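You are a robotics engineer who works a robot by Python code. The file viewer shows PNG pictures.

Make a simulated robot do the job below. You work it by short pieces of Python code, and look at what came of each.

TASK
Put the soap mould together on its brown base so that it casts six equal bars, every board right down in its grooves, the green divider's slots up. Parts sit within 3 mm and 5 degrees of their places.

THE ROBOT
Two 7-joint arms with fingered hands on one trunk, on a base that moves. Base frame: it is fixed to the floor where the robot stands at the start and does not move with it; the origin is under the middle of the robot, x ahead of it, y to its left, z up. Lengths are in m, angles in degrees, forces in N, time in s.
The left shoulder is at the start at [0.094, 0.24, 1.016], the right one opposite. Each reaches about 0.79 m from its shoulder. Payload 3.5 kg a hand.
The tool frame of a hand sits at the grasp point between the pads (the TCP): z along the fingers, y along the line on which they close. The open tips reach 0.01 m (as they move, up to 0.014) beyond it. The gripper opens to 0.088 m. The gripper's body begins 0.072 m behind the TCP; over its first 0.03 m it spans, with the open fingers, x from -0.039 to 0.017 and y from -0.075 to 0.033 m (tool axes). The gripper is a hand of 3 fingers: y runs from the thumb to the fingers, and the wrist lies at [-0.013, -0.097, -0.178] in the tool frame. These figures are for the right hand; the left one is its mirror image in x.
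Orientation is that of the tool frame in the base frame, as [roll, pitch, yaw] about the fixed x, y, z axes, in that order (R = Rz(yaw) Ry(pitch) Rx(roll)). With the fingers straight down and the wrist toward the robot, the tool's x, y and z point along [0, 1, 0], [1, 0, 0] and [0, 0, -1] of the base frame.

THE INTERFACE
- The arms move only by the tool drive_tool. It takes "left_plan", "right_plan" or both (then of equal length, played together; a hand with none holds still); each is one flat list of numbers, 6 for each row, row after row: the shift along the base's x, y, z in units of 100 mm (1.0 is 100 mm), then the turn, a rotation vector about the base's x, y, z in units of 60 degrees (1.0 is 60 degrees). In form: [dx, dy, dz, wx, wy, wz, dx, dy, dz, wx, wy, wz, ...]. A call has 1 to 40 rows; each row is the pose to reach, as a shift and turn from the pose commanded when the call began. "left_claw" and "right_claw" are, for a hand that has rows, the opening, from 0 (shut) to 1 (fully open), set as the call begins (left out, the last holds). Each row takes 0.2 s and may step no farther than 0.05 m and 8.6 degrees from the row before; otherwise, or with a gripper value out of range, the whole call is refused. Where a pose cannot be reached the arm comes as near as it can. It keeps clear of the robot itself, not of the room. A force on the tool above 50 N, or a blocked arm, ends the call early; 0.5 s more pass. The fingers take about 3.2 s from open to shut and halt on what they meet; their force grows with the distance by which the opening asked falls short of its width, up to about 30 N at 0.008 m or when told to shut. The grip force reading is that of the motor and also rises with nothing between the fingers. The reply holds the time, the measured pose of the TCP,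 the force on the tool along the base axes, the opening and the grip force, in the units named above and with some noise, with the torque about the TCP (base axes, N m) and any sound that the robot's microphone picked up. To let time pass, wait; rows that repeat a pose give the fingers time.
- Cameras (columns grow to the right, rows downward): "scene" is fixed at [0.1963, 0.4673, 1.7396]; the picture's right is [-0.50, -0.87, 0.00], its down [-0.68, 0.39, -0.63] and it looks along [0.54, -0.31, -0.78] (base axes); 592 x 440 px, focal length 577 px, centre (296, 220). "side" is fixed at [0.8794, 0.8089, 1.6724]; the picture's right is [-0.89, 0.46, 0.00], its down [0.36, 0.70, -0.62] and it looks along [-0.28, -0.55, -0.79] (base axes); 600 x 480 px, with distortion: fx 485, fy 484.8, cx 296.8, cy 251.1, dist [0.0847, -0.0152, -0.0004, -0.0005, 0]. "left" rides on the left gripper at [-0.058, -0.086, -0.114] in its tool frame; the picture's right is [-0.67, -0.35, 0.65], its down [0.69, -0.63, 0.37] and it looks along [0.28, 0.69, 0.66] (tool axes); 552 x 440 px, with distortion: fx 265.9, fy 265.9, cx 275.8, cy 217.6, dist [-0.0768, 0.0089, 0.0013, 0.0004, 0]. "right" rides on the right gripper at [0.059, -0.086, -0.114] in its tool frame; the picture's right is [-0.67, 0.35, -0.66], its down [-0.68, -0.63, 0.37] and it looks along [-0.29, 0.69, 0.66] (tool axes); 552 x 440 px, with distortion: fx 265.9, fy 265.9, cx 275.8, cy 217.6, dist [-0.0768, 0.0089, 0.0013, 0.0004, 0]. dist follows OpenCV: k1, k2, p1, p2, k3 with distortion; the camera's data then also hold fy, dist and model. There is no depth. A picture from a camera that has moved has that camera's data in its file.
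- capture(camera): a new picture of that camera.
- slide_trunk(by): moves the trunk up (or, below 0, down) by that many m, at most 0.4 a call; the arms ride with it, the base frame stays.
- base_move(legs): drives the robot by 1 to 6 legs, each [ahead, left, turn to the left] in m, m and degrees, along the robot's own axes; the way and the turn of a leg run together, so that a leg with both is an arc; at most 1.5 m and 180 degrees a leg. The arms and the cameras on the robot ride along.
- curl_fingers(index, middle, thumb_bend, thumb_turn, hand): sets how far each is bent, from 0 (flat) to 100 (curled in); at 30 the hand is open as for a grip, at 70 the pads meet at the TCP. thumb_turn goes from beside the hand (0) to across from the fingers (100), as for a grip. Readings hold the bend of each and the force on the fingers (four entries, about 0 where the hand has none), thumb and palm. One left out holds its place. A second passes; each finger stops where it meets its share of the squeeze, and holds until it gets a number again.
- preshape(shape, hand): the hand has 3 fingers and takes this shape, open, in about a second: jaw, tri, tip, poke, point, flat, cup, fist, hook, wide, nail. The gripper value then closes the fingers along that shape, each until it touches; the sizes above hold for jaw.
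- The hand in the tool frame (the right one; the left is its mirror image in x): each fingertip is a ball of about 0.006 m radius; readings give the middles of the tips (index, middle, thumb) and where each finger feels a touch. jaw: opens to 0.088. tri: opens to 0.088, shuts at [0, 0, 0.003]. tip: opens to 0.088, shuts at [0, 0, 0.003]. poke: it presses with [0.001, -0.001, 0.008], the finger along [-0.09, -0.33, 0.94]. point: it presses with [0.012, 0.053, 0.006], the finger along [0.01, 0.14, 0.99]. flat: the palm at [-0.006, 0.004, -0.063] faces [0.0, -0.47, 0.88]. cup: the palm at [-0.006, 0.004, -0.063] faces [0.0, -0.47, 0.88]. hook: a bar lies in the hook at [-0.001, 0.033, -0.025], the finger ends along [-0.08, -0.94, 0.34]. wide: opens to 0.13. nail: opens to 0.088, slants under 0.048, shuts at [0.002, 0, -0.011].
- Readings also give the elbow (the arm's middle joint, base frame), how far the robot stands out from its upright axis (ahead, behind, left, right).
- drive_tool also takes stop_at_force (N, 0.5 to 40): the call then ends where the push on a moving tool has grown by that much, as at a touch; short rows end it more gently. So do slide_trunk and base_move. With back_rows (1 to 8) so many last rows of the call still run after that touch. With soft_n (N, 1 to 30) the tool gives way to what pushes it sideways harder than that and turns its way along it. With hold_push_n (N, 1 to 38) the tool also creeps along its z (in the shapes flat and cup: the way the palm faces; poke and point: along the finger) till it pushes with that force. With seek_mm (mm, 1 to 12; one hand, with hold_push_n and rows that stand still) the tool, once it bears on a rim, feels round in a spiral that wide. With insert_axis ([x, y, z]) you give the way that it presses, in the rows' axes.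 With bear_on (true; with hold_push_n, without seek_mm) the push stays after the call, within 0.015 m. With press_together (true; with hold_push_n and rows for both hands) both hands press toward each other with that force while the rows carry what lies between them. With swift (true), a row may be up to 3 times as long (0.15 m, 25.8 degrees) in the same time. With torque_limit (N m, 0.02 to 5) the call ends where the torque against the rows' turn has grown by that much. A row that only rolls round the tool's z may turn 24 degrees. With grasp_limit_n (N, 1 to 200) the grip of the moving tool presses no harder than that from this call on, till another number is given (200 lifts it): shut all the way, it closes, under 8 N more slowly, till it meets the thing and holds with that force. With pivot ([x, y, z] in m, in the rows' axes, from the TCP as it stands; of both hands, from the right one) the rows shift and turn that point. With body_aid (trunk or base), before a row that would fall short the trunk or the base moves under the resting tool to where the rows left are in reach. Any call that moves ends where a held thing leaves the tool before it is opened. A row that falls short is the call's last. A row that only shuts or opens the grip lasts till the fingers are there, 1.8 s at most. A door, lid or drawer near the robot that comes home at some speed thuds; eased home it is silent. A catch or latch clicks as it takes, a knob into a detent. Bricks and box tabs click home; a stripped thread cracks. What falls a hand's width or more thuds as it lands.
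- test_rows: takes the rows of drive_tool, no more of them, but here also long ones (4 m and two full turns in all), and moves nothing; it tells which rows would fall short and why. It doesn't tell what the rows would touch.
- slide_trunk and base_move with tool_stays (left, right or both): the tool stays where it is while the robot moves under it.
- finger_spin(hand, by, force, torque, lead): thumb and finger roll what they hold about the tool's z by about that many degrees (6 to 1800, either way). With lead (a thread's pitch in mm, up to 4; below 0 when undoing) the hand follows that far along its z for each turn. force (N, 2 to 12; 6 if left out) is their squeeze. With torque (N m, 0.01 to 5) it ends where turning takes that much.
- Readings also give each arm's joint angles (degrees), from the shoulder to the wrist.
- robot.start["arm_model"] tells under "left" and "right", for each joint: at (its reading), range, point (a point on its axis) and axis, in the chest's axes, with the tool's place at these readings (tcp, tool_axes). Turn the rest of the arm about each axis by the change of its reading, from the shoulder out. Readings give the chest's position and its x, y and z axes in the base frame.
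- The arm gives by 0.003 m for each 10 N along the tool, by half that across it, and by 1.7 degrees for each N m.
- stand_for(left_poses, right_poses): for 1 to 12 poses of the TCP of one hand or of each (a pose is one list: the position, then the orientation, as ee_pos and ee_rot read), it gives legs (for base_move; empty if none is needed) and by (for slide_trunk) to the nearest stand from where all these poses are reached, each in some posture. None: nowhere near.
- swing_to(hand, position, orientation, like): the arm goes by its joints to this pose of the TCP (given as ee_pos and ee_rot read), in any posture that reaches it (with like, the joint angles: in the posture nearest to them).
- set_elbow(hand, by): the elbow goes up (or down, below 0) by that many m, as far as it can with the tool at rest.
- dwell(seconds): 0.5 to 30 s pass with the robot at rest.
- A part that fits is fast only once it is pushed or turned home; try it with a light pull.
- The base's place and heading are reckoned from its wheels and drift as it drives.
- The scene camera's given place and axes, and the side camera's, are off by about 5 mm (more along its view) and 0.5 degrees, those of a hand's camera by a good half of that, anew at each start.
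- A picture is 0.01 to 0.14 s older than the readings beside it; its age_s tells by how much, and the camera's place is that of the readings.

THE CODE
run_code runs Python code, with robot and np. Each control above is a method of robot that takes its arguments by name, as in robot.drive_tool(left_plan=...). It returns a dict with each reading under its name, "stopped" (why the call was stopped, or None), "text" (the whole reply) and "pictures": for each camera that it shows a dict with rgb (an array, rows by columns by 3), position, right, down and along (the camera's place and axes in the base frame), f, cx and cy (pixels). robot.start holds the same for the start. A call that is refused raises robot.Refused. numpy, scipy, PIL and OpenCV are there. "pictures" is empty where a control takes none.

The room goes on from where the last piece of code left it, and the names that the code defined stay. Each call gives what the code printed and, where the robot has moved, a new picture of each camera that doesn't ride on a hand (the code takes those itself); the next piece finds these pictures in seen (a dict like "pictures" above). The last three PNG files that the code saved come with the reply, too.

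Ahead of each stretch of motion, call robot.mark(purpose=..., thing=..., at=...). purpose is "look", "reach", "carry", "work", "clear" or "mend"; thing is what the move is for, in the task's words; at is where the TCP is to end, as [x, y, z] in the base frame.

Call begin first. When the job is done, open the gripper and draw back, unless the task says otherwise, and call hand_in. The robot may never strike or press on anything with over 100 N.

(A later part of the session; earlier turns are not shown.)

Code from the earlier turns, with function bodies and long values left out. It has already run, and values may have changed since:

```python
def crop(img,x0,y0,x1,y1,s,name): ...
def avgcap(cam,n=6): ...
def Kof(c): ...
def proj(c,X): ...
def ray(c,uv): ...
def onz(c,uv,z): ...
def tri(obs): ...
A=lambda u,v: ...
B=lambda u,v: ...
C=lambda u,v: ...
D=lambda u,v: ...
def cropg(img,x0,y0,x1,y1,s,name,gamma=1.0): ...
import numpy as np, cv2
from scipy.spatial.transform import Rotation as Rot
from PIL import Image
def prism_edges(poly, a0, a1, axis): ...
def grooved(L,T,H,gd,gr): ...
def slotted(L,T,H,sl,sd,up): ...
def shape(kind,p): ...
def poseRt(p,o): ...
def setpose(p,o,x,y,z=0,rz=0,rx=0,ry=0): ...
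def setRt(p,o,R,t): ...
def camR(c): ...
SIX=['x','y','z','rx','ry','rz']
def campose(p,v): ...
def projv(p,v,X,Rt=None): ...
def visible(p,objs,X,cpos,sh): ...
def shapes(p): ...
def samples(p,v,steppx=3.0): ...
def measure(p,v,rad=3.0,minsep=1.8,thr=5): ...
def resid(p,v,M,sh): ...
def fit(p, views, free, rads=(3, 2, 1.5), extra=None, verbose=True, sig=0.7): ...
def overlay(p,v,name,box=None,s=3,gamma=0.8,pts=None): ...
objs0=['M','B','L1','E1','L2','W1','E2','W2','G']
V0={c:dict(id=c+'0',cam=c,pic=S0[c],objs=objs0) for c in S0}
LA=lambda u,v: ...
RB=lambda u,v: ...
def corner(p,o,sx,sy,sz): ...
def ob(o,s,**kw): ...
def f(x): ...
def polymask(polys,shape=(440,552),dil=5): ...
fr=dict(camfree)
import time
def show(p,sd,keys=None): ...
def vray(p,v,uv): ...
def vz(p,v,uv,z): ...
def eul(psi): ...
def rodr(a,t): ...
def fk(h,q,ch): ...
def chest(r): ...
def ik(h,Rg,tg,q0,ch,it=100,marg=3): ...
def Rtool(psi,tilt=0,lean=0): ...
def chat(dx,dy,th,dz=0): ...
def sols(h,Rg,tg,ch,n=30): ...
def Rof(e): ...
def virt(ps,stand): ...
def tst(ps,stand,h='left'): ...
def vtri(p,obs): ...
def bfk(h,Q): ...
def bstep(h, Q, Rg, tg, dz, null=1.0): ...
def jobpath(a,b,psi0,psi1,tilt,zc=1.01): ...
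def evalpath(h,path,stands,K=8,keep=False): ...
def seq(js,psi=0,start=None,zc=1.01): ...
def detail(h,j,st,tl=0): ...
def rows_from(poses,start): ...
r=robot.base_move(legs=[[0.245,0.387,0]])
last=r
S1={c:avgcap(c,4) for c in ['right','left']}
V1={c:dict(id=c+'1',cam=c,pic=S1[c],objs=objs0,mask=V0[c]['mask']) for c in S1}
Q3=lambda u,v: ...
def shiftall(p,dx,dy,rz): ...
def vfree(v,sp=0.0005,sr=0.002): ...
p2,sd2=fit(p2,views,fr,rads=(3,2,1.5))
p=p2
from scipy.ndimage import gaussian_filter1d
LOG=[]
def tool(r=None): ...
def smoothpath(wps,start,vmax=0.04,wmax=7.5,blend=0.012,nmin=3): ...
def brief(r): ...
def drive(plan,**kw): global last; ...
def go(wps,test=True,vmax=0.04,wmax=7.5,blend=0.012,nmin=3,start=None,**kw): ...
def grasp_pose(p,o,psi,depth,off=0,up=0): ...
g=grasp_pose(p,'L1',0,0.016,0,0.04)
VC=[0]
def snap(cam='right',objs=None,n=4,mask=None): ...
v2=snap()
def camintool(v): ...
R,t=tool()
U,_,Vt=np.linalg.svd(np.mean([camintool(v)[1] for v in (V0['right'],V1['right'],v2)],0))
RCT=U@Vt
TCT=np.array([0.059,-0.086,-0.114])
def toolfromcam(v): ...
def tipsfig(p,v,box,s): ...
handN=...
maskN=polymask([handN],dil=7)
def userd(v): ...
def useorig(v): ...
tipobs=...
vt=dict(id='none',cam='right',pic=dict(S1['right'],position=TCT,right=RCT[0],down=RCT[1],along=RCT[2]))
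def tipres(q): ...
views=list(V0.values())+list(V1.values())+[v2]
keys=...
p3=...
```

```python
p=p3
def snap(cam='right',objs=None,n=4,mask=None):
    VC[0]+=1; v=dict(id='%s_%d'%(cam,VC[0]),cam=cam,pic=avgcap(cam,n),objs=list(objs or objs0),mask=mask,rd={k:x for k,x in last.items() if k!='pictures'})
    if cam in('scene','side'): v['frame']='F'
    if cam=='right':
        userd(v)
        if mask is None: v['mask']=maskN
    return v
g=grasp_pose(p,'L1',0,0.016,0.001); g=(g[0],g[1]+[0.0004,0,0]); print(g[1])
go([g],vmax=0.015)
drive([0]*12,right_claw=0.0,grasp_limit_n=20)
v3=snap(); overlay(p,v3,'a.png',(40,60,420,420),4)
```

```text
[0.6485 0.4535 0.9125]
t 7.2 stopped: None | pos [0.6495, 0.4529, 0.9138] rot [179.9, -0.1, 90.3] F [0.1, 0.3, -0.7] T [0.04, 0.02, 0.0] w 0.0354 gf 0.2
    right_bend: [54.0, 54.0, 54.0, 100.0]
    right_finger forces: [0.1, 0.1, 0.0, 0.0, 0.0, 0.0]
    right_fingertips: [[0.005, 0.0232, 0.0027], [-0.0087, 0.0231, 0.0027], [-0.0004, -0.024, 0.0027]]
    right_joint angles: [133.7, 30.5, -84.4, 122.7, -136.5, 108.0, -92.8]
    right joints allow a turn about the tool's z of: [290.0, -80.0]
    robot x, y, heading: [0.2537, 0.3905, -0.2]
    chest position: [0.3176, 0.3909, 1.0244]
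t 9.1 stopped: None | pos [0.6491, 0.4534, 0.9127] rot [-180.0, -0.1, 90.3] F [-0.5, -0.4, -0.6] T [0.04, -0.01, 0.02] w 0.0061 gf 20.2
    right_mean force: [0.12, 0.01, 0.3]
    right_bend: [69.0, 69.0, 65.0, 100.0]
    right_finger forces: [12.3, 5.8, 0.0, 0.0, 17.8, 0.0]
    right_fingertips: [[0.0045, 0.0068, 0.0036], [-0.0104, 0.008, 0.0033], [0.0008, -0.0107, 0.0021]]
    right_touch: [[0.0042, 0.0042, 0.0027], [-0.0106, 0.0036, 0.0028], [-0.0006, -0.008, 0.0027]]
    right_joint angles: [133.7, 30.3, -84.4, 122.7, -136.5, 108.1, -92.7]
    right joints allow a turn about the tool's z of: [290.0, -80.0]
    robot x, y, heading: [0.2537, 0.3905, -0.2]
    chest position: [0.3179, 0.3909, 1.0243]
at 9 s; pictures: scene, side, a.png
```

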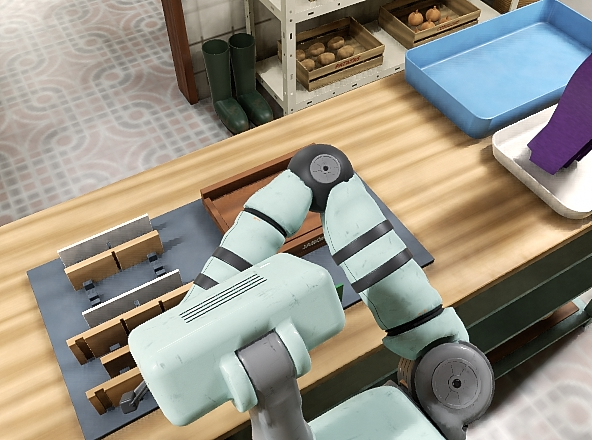

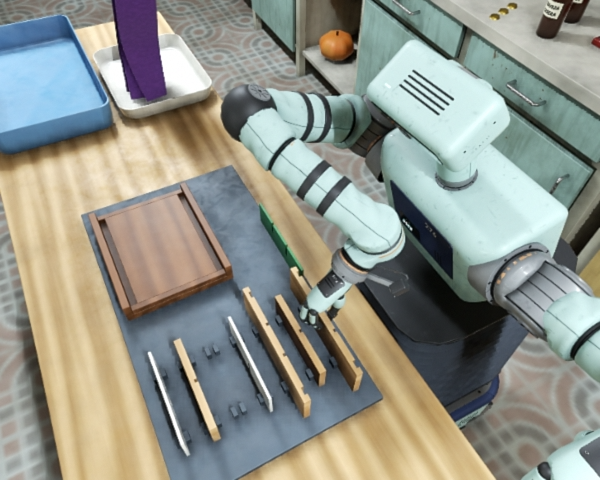

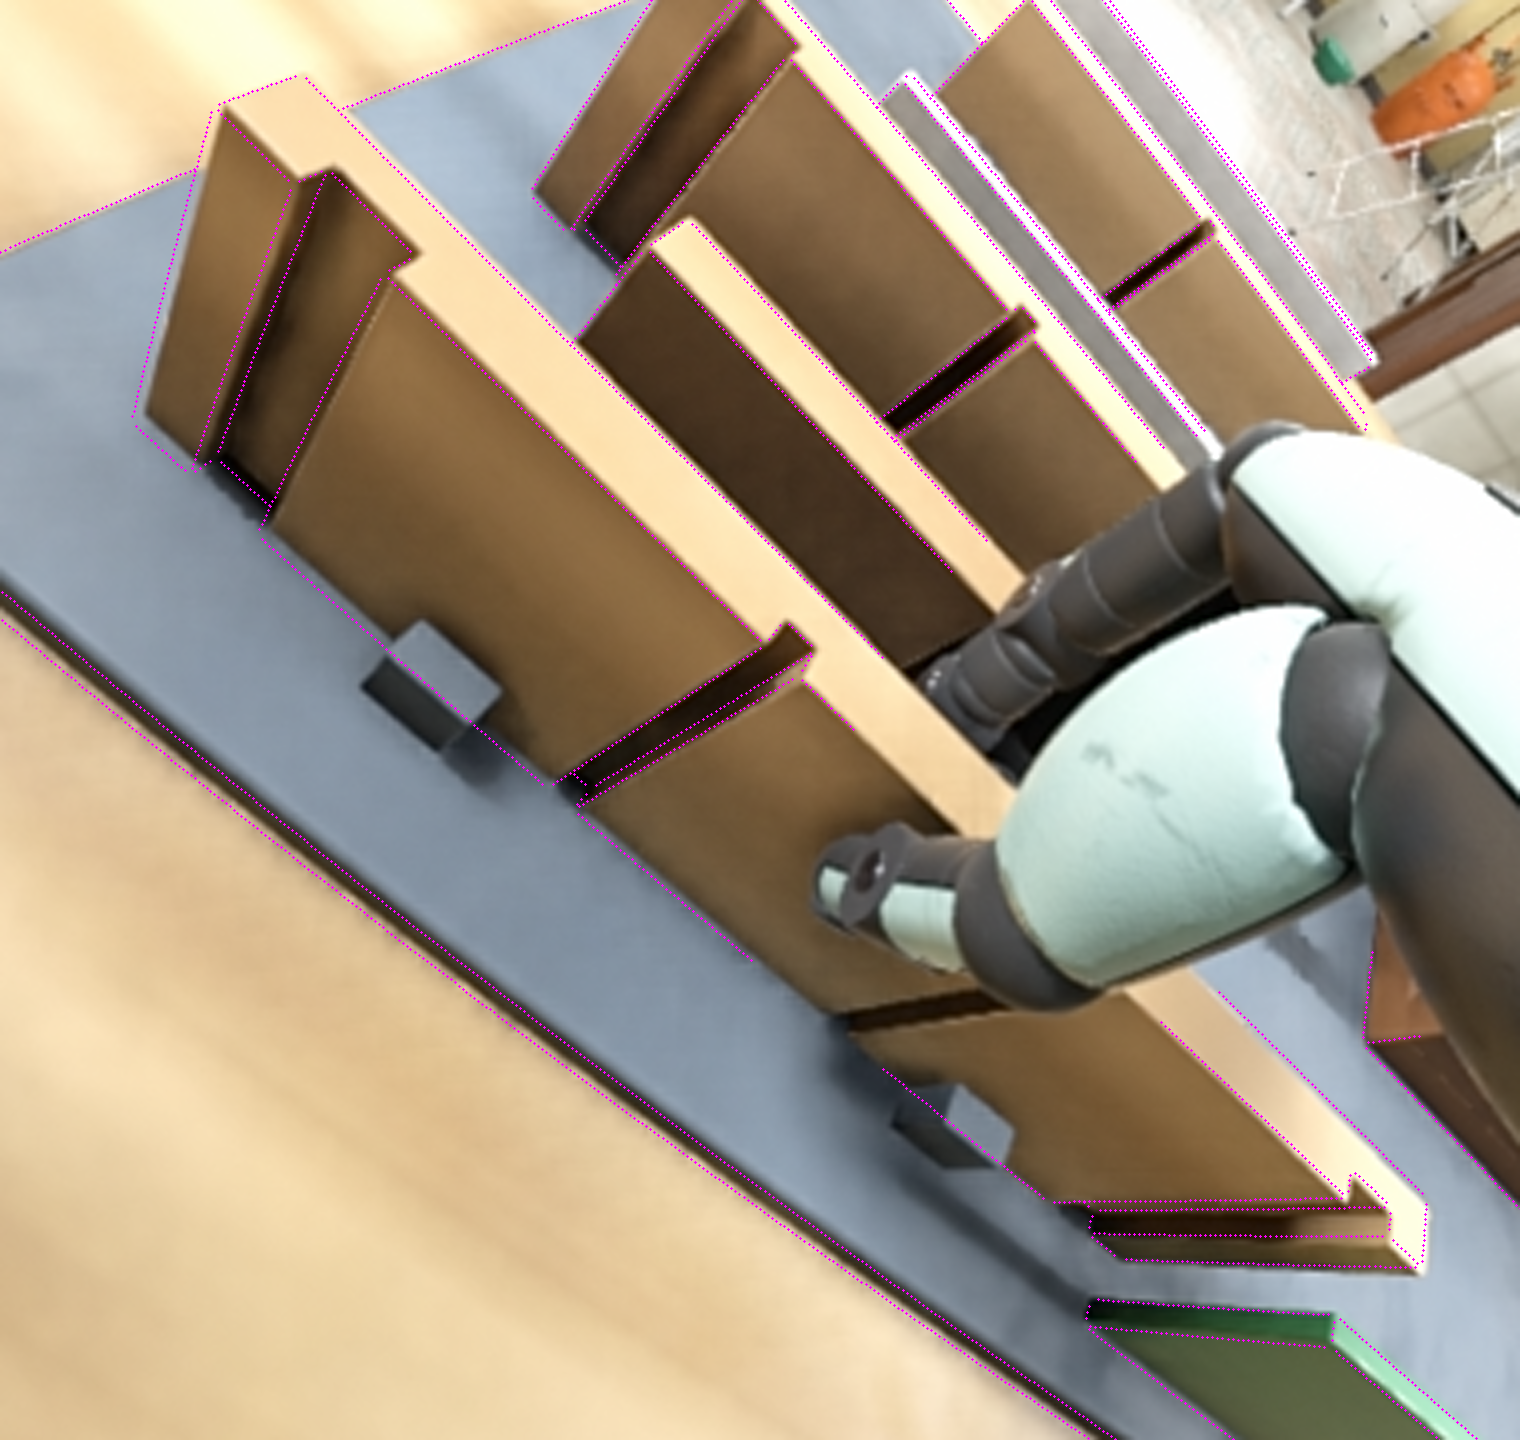

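```python
def inB(p,x,y,z):
    R,t=poseRt(p,'B'); return R@np.array([x,y,z])+t
gx=p['bW']/2-p['rw']-p['gw']/2; print(gx)
R0,t0=tool(); tgt=inB(p,gx,0.001,p['bH']+0.012+0.0515)+[0.0015,0,0]; Rt=Rtool(np.degrees(p['B.rz']))
robot.mark(purpose='carry',thing='first long side board',at=[float(x) for x in tgt-[0,0,0.039]])
go([(R0,t0+[0,0,0.02],2.5),(R0,t0+[0,0,0.105]),(Rt,np.r_[tgt[:2],1.01]),(Rt,tgt,1.5)])
v4=snap(); v4s=snap('side')
def carried(p,o,ta,tb):
    R,t=poseRt(p,o); D=tb[0]@ta[0].T; q=dict(p); setRt(q,o,D@R,D@(t-ta[1])+tb[1]); return q
p_rack=dict(p)
q=carried(p,'L1',(R0,t0),tool()); overlay(q,v4,'a.png',(40,60,460,440),4)
```

```text
0.0858770661285208
t 13.1 stopped: None | pos [0.9372, 0.1279, 0.9665] rot [179.9, 0.1, 90.4] F [0.3, 0.6, -0.9] T [0.04, -0.05, 0.03] w 0.0055 gf 19.7
    right_bend: [69.0, 68.0, 65.0, 100.0]
    right_finger forces: [12.8, 5.7, 0.0, 0.0, 18.5, 0.0]
    right_fingertips: [[0.0045, 0.0068, 0.0036], [-0.0104, 0.008, 0.0033], [0.0008, -0.0107, 0.0021]]
    right_touch: [[0.0047, 0.004, 0.0028], [-0.0108, 0.0031, 0.0038], [-0.0004, -0.0081, 0.0012]]
    right_joint angles: [115.8, 71.9, -84.8, 84.6, -117.8, 75.1, -159.1]
    right joints allow a turn about the tool's z of: [100.0, -10.0]
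    robot x, y, heading: [0.2537, 0.3905, -0.2]
    chest position: [0.318, 0.3903, 1.0242]
at 13 s; pictures: scene, side, a.png
```

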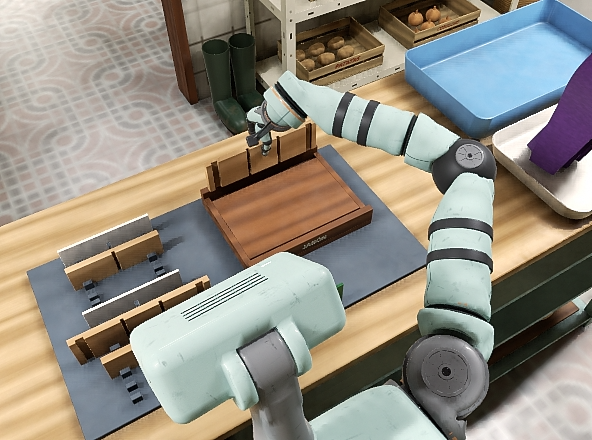

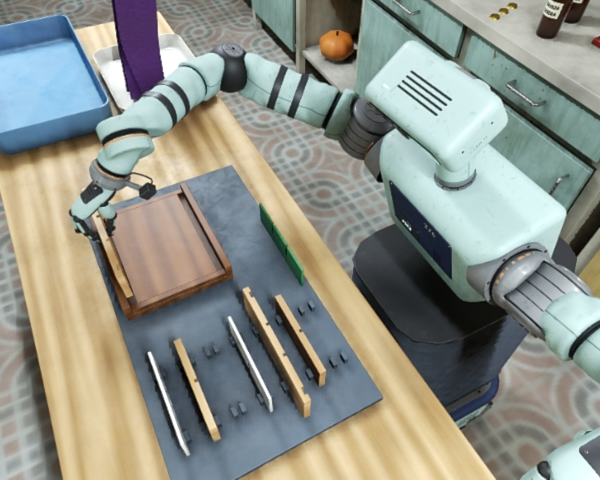

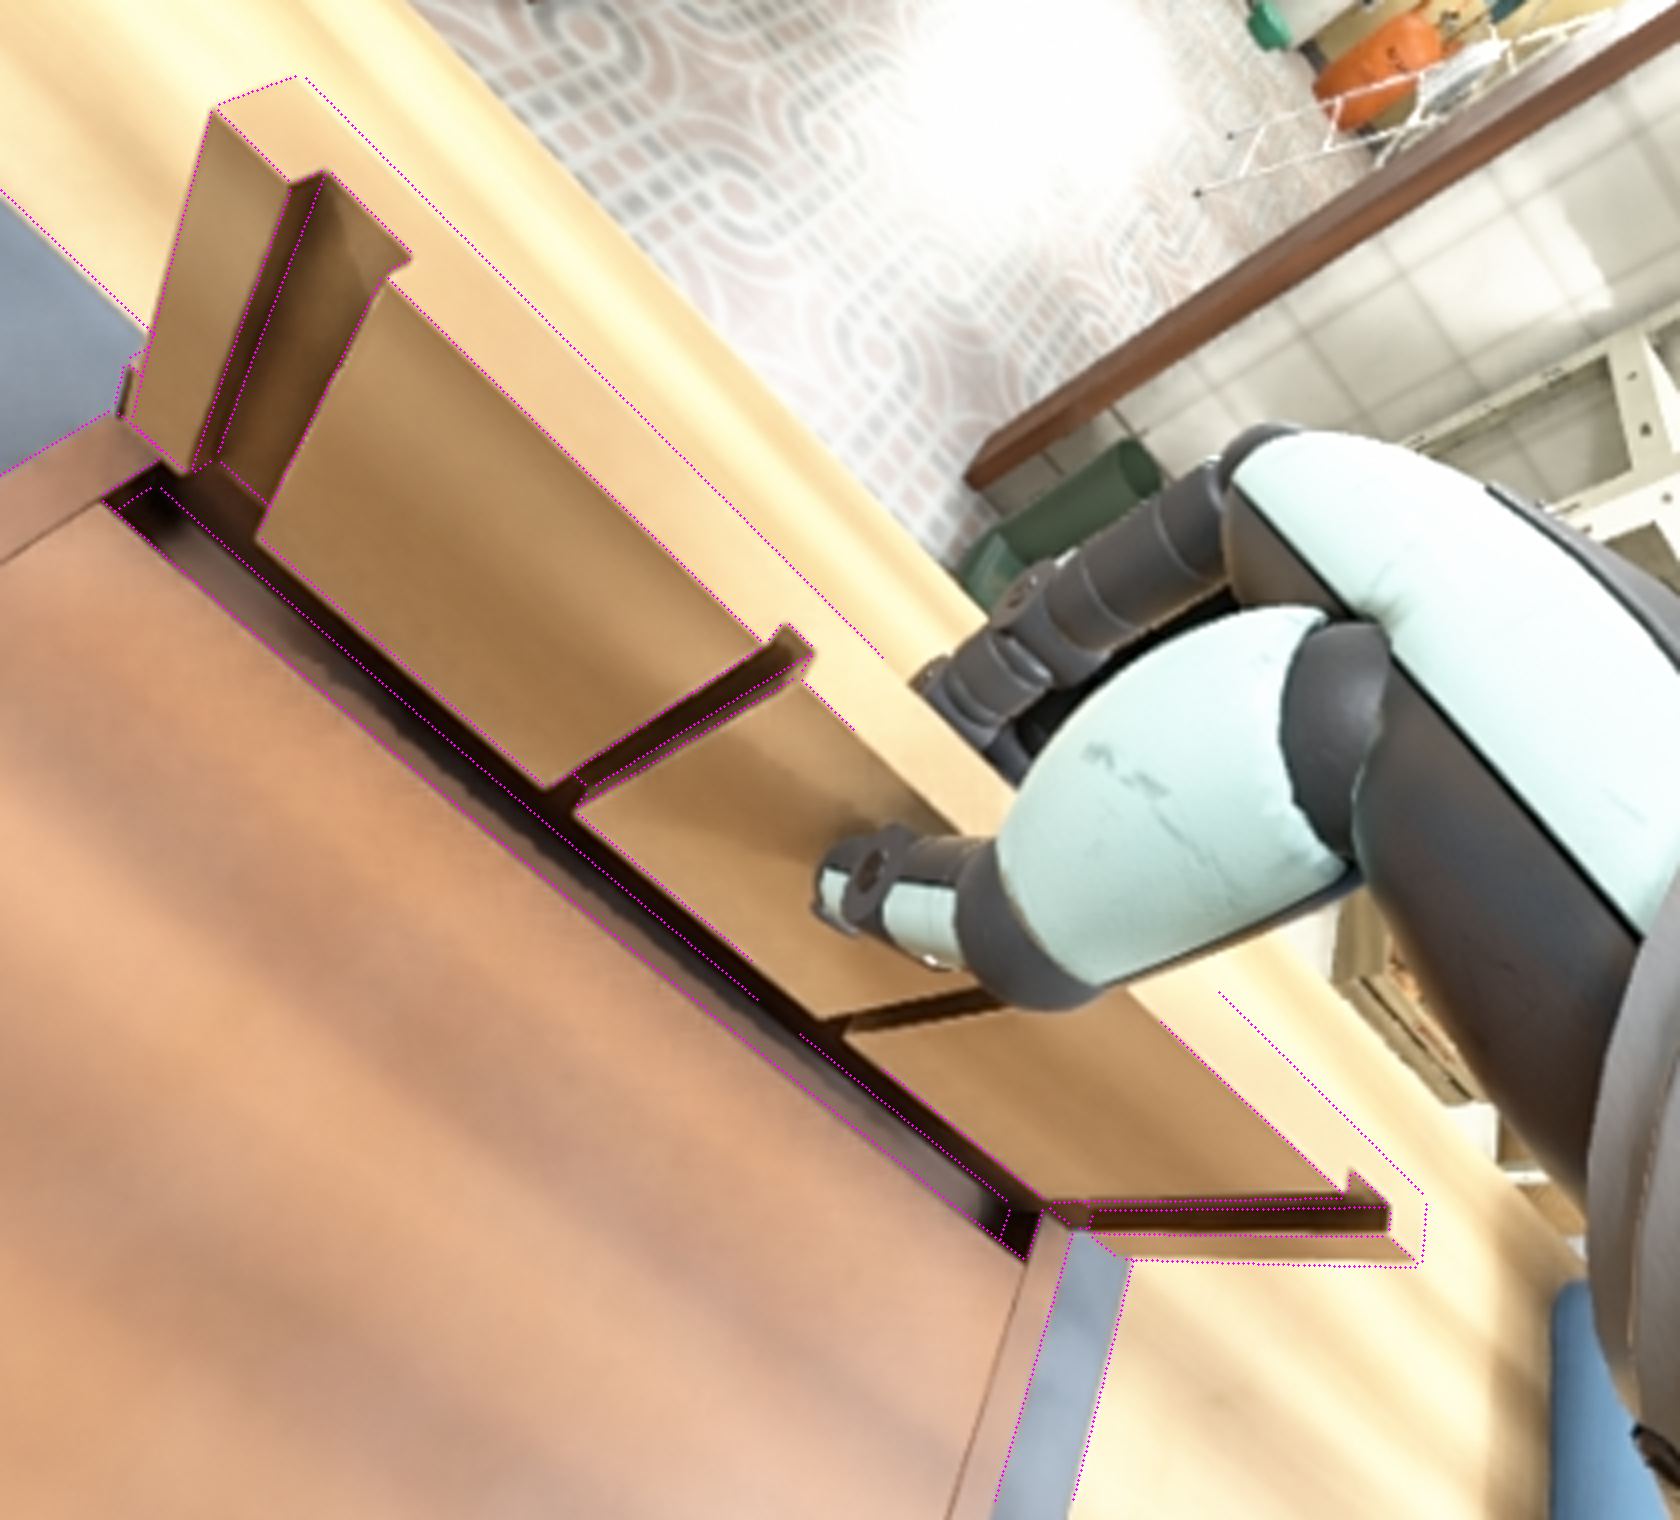

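```python
def robotmask(p,v):
    rd=v['rd']; h,w=v['pic']['rgb'].shape[:2]; m=np.zeros((h,w),np.uint8); R,t=tool(rd); pts=fk('right',rd['right_joint angles'],chest(rd))[2]
    T=lambda *a:R@np.array(a)+t; ft=np.array(rd['right_fingertips'])
    caps=[(pts[1],pts[3],.065),(pts[3],pts[4],.065),(pts[4],pts[5],.06),(pts[5],pts[6],.06),(pts[6],T(-.01,-.05,-.11),.052),(T(-.01,-.04,-.1),T(-.005,.015,-.065),.03),(T(.06,-.09,-.12),T(.03,-.08,-.13),.03),(T(0,-.03,-.07),T(0,-.028,-.03),.016)]
    for i,k in enumerate([(0.008,0.04,-0.035),(-0.012,0.04,-0.035),(0,-.028,-.03)]): caps+=[(T(*ft[i]),T(*k),.012),(T(*k),T(0,0.01,-.07),.014)]
    Rt=campose(p,v)
    for a,b,r_ in caps:
        for s in np.linspace(0,1,15):
            X=a+s*(b-a); uv=projv(p,v,X,Rt)[0]
            if uv[0]>-900: cv2.circle(m,(int(uv[0]),int(uv[1])),int(r_*v['pic']['f']/((X-Rt[1])@Rt[0][2])+1),1,-1)
    if v['cam']=='scene': cv2.fillPoly(m,[np.array([(124,330),(290,247),(330,268),(350,320),(345,340),(305,362),(312,415),(400,380),(430,440),(250,440),(245,400),(175,430),(130,375)],np.int32)],1)
    return m>0
v4c=snap('scene'); v4c['mask']=robotmask(p,v4c); v4s['mask']=robotmask(p,v4s)
rest=['M','B','E1','L2','W1','E2','W2','G']
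def cp(p,a,b,src=None):
    for k in SIX: p[b+'.'+k]=(src or p)[a+'.'+k]
def ofree(o,sp=0.005,sr=0.05,keys=SIX): return {o+'.'+k:(None,sp if len(k)==1 else sr) for k in keys}
cp(p,'L1','Lh',q); cp(p,'L1','Lg')
v3['objs']=rest+['Lg']
for v in (v4,v4s,v4c): v['objs']=rest+['Lh']
fr.update(vfree(v3)); fr.update(vfree(v4)); fr.update(ofree('Lg')); fr.update(ofree('Lh'))
views=list(V0.values())+list(V1.values())+[v2,v3,v4,v4s,v4c]
t0=time.time(); p4,sd4=fit(p,views,fr,rads=(3,2,1.5),extra=tipres); print(time.time()-t0)
show(p4,sd4,[k for k in sd4 if not k.startswith(('cam_s','cam_l','v_left'))])
def relB(p,o):
    R,t=poseRt(p,o); RB,tB=poseRt(p,'B'); return RB.T@(t-tB)*1e3,Rot.from_matrix(RB.T@R).as_euler('xyz',degrees=True)
print(relB(p4,'Lh'),'groove x',(p4['bW']/2-p4['rw']-p4['gw']/2)*1e3,'len',(p4['bL']-2*p4['ew'])*1e3)
pp,sdp=fit(p4,[v4],{**vfree(v4,.003,.02),**ofree('Lh')},rads=(2,1.5)); print('hand cam only',relB(pp,'Lh'))
pp,sdp=fit(p4,[v4s,v4c],{**ofree('Lh')},rads=(2,1.5)); print('fixed only',relB(pp,'Lh'))
overlay(p4,v4,'a.png',(30,110,150,230),10);overlay(p4,v4s,'b.png',(60,160,250,330),7)
```

```text
scene0 1408 med|e| 0.10; side0 1145 med|e| 0.13; left0 904 med|e| 0.25; right0 782 med|e| 0.13; right1 1421 med|e| 0.18; left1 525 med|e| 0.20; right_1 1368 med|e| 0.13; right_2 1463 med|e| 0.14; right_3 816 med|e| 0.11; side_4 953 med|e| 0.13; scene_5 833 med|e| 0.11; 
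24.10376286506653
cam_right.x=1.91(0.37)  cam_right.y=1.10(0.40)  cam_right.z=-2.48(1.67)  cam_right.rx=-1.57(1.27)  cam_right.ry=-4.51(1.11)  cam_right.rz=-6.52(1.19)  M.x=792.77(1.20)  M.y=273.37(0.73)  M.rz=4.54(1.32)  B.x=849.98(1.27)  B.y=126.55(0.80)  B.rz=4.40(1.44)  L1.x=648.57(1.14)  L1.y=452.13(0.70)  L1.rz=4.43(1.37)  E1.x=696.57(1.15)  E1.y=452.63(0.69)  E1.rz=4.31(1.63)  L2.x=744.69(1.16)  L2.y=452.69(0.68)  L2.rz=4.09(1.45)  W1.x=792.44(1.17)  W1.y=452.97(0.70)  W1.rz=4.40(1.85)  E2.x=888.43(1.21)  E2.y=453.64(0.71)  E2.rz=4.27(1.88)  W2.x=936.34(1.23)  W2.y=453.78(0.75)  W2.rz=4.82(2.14)  G.x=628.76(1.18)  G.y=239.90(0.77)  G.rz=-9.56(1.51)  LL=237.61(0.33)  LT=12.16(0.04)  LH=67.54(0.13)  gd=4.99(0.05)  wy=101.20(0.14)  ww=13.13(0.06)  ny=32.62(0.07)  nw=5.91(0.07)  EL=167.45(0.29)  EH=55.59(0.12)  WL=167.20(0.36)  WT=5.18(0.07)  WH=55.50(0.12)  sw=6.72(0.32)  sd=28.20(0.85)  GL=197.04(0.45)  mW=359.34(0.47)  mL=658.36(0.84)  mT=9.84(0.11)  bW=211.48(0.32)  bL=261.71(0.39)  bH=42.45(0.15)  rw=12.83(0.15)  gw=13.84(0.18)  ew=11.07(0.19)  fH=27.91(0.27)  gH=14.89(0.41)  eH=27.05(0.21)  zm=860.77(1.24)  F.x=8.39(0.76)  F.y=7.52(1.04)  F.rz=-2.14(1.61)  v_right0.x=-0.18(0.44)  v_right0.y=-0.21(0.46)  v_right0.z=-0.03(0.43)  v_right0.rx=-0.65(1.32)  v_right0.ry=-0.52(1.21)  v_right0.rz=0.61(1.26)  v_right1.x=0.39(0.32)  v_right1.y=0.17(0.30)  v_right1.z=-0.13(0.29)  v_right1.rx=-0.44(1.01)  v_right1.ry=-1.03(1.03)  v_right1.rz=-1.56(0.96)  v_right_1.x=0.09(0.30)  v_right_1.y=-0.36(0.30)  v_right_1.z=0.62(0.27)  v_right_1.rx=-0.24(1.01)  v_right_1.ry=-0.73(1.03)  v_right_1.rz=-0.01(0.96)  v_right_2.x=-0.25(0.31)  v_right_2.y=0.38(0.30)  v_right_2.z=-0.50(0.26)  v_right_2.rx=0.04(1.02)  v_right_2.ry=-0.43(1.05)  v_right_2.rz=-0.26(0.97)  v_right_3.x=0.17(0.39)  v_right_3.y=-0.19(0.43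)  v_right_3.z=-0.01(0.40)  v_right_3.rx=1.64(1.42)  v_right_3.ry=2.03(1.42)  v_right_3.rz=-0.39(1.06)  Lg.x=648.61(1.15)  Lg.y=452.09(0.70)  Lg.z=0.00(0.13)  Lg.rx=0.10(1.11)  Lg.ry=-14.94(1.49)  Lg.rz=-5.24(1.48)  Lh.x=936.85(1.29)  Lh.y=126.64(0.80)  Lh.z=53.69(0.24)  Lh.rx=1.54(1.46)  Lh.ry=3.38(1.88)  Lh.rz=15.06(1.74)
(array([86.8747, -0.2943, 53.6944]), array([0.0884, 0.1934, 0.6108])) groove x 85.99257319561357 len 239.57513242729553
right_3 817 med|e| 0.09; 
hand cam only (array([86.7674, -0.2223, 53.6914]), array([ 0.0497, -0.0284,  0.6245]))
side_4 954 med|e| 0.13; scene_5 913 med|e| 0.11; 
fixed only (array([86.7403, -0.1563, 53.8547]), array([0.0186, 0.3028, 0.5826]))
at 13 s; pictures: a.png, b.png
```

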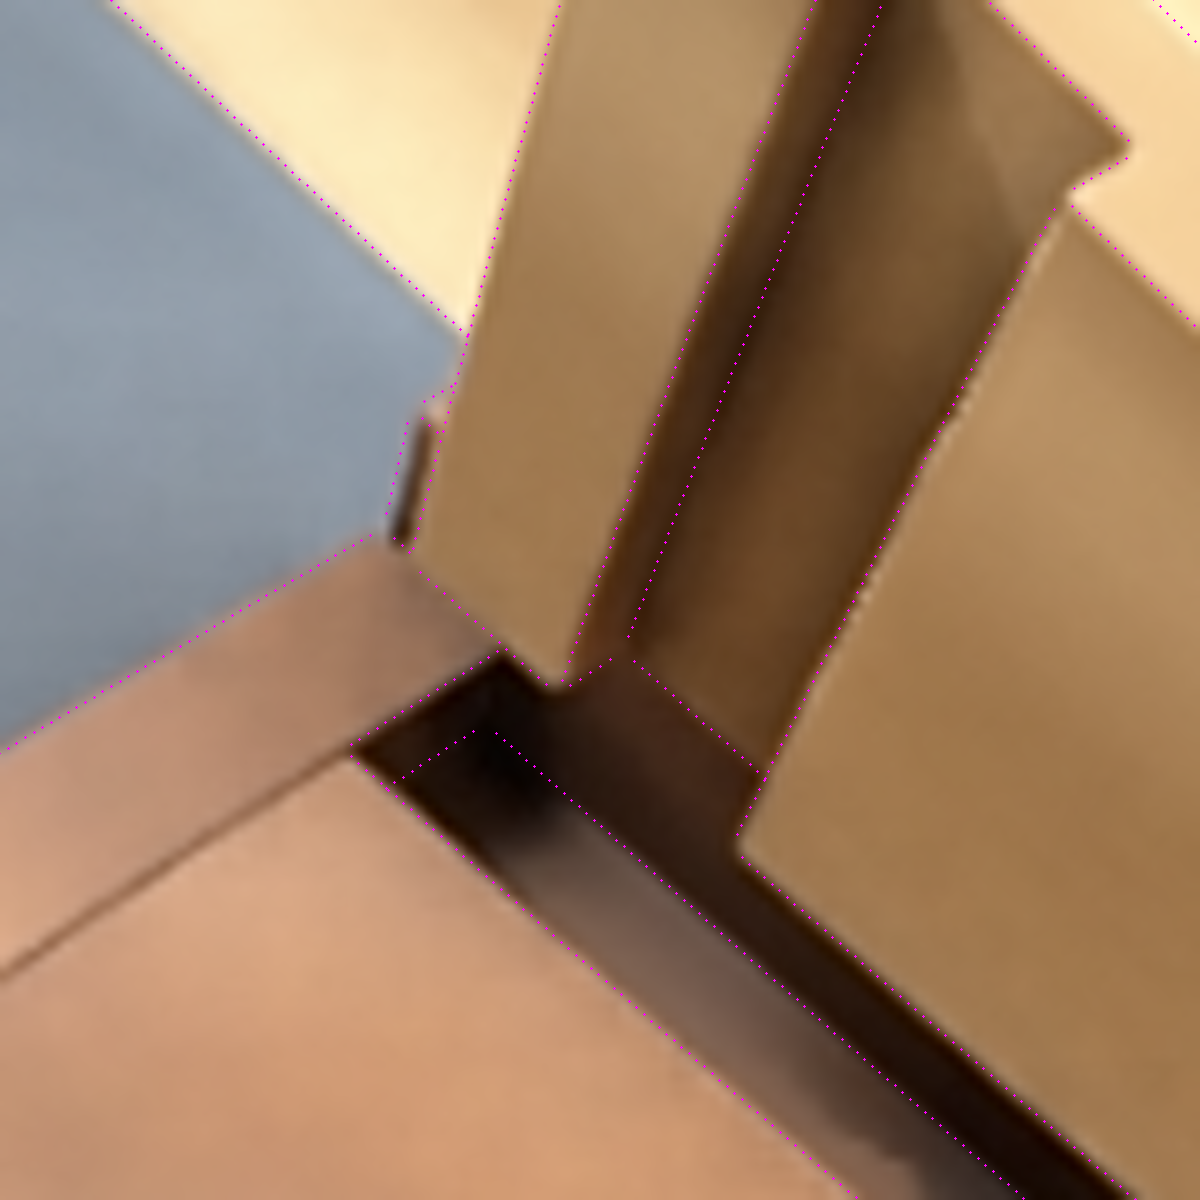

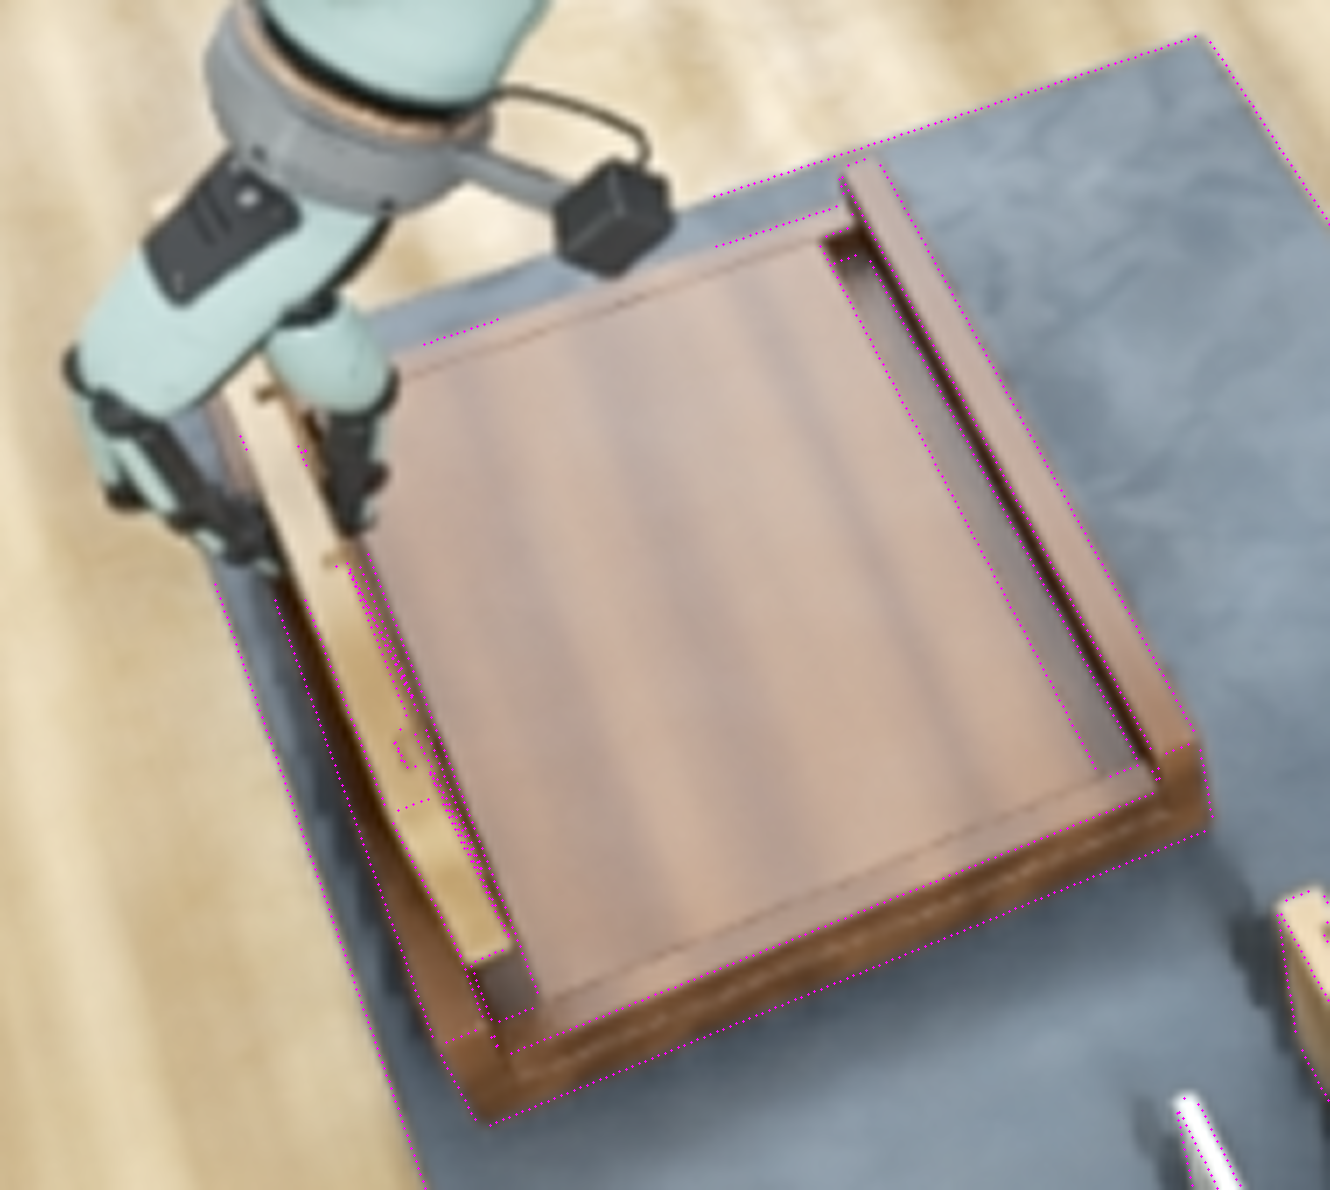

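```python
p=p4
def toolfor(p,o,xyz,eul,tl=None):
    # tool pose that puts held object o at xyz (mm, base-part frame) with euler angles eul
    RB,tB=poseRt(p,'B'); Rg=RB@Rot.from_euler('xyz',eul,degrees=True).as_matrix(); tg=RB@(np.array(xyz)*1e-3)+tB
    R,t=poseRt(p,o); Rt,tt=tl or tool(); D=Rg@R.T
    return D@Rt,D@(tt-t)+tg
def look(p,held,static,prev,rads=(4,2,1.5),also={},fixed=True):
    q=carried(p,held,prev,tool()) if held else dict(p); ob_=static+([held] if held else [])
    vs=[snap('right',ob_)]
    if fixed:
        for c in ('side','scene'):
            v=snap(c,ob_); v['mask']=robotmask(q,v); vs.append(v)
    f_={**vfree(vs[0],.002,.01),**(ofree(held) if held else {}),**also}
    q,sd=fit(q,vs,f_,rads=rads)
    print('view offs',[round(float(q['v_%s.%s'%(vs[0]['id'],k)]*1e3),2) for k in SIX])
    if held: print(held,relB(q,held),'sd',[round(float(sd[held+'.'+k]*1e3),2) for k in SIX])
    for o in sorted({k.split('.')[0] for k in also if '.' in k}): print(o,relB(q,o) if o!='B' else [q['B.'+k] for k in ('x','y','rz')])
    return q,vs
prev=tool()
go([toolfor(p,'Lh',(85.0,0,46),(0,0,0)),toolfor(p,'Lh',(85.0,0,40),(0,0,0)),toolfor(p,'Lh',(86.0,0,30.5),(0,0,0))],vmax=0.007,blend=0.002)
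p,vs=look(p,'Lh',rest,prev)
```

```text
t 14.4 stopped: None | pos [0.9378, 0.1281, 0.9427] rot [-180.0, 0.3, 89.9] F [0.5, -0.2, -1.4] T [0.01, 0.01, 0.01] w 0.0055 gf 19.5
    right_bend: [69.0, 68.0, 65.0, 100.0]
    right_finger forces: [12.7, 5.8, 0.0, 0.0, 18.4, 0.1]
    right_fingertips: [[0.0045, 0.0068, 0.0036], [-0.0104, 0.008, 0.0033], [0.0008, -0.0107, 0.0021]]
    right_touch: [[0.0036, 0.0042, 0.0032], [-0.01, 0.0036, 0.0031], [0.0002, -0.0083, 0.0022]]
    right_joint angles: [113.2, 71.8, -85.1, 86.1, -119.4, 72.7, -155.7]
    right joints allow a turn about the tool's z of: [110.0, -10.0]
    robot x, y, heading: [0.2537, 0.3905, -0.2]
    chest position: [0.318, 0.3902, 1.0242]
right_6 698 med|e| 0.11; side_7 938 med|e| 0.13; scene_8 872 med|e| 0.11; 
view offs [-1.07, 0.99, -1.2, 4.42, 4.94, 2.97]
Lh (array([86.125 ,  0.1934, 29.7295]), array([-0.0592,  0.0105,  0.0827])) sd [0.11, 0.14, 0.17, 1.64, 2.33, 1.04]
at 14 s; pictures: scene, side
```

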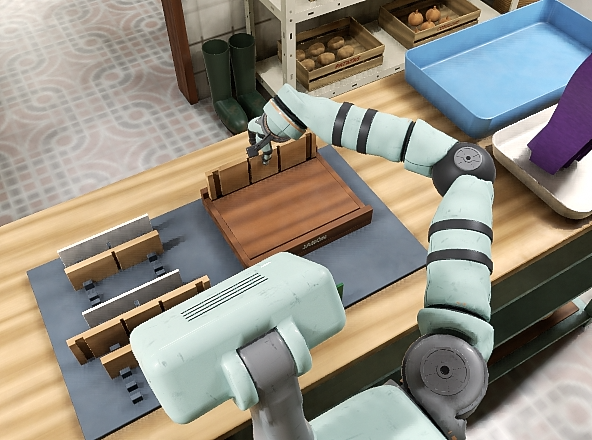

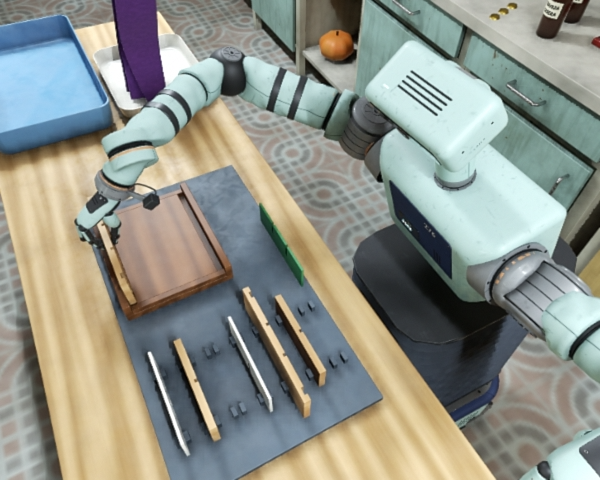

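```python
prev=tool()
go([toolfor(p,'Lh',(86.1,0,13.3),(0,0,0))],vmax=0.004,stop_at_force=5)
p,vs=look(p,'Lh',rest,prev,also=ofree('B',keys=['x','y','rz']))
overlay(p,vs[0],'a.png',(20,60,440,440),4)
```

```text
t 15.9 stopped: None | pos [0.9355, 0.1282, 0.9299] rot [179.7, 0.2, 89.9] F [0.1, -0.4, 1.1] T [-0.01, 0.02, 0.0] w 0.0055 gf 19.7
    right_bend: [69.0, 68.0, 65.0, 100.0]
    right_finger forces: [13.4, 5.8, 0.1, 0.1, 18.5, 0.0]
    right_fingertips: [[0.0045, 0.0068, 0.0036], [-0.0104, 0.008, 0.0033], [0.0008, -0.0107, 0.0021]]
    right_touch: [[0.0042, 0.0045, 0.002], [-0.0099, 0.0044, 0.0027], [0.0001, -0.008, 0.0018]]
    right_joint angles: [111.6, 71.9, -85.2, 87.3, -120.4, 71.1, -153.7]
    right joints allow a turn about the tool's z of: [110.0, -10.0]
    robot x, y, heading: [0.2537, 0.3905, -0.2]
    chest position: [0.3177, 0.3902, 1.0243]
right_9 574 med|e| 0.12; side_10 937 med|e| 0.12; scene_11 890 med|e| 0.11; 
view offs [-1.47, 0.69, 1.08, 2.36, 3.75, 0.27]
Lh (array([86.1923, -0.0018, 15.3571]), array([-0.0602, -1.0804,  0.0595])) sd [0.21, 0.19, 0.2, 1.75, 3.98, 1.38]
B [np.float64(0.8499031710167955), np.float64(0.12653645069455186), np.float64(0.0033734096658452487)]
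at 16 s; pictures: scene, side, a.png
```

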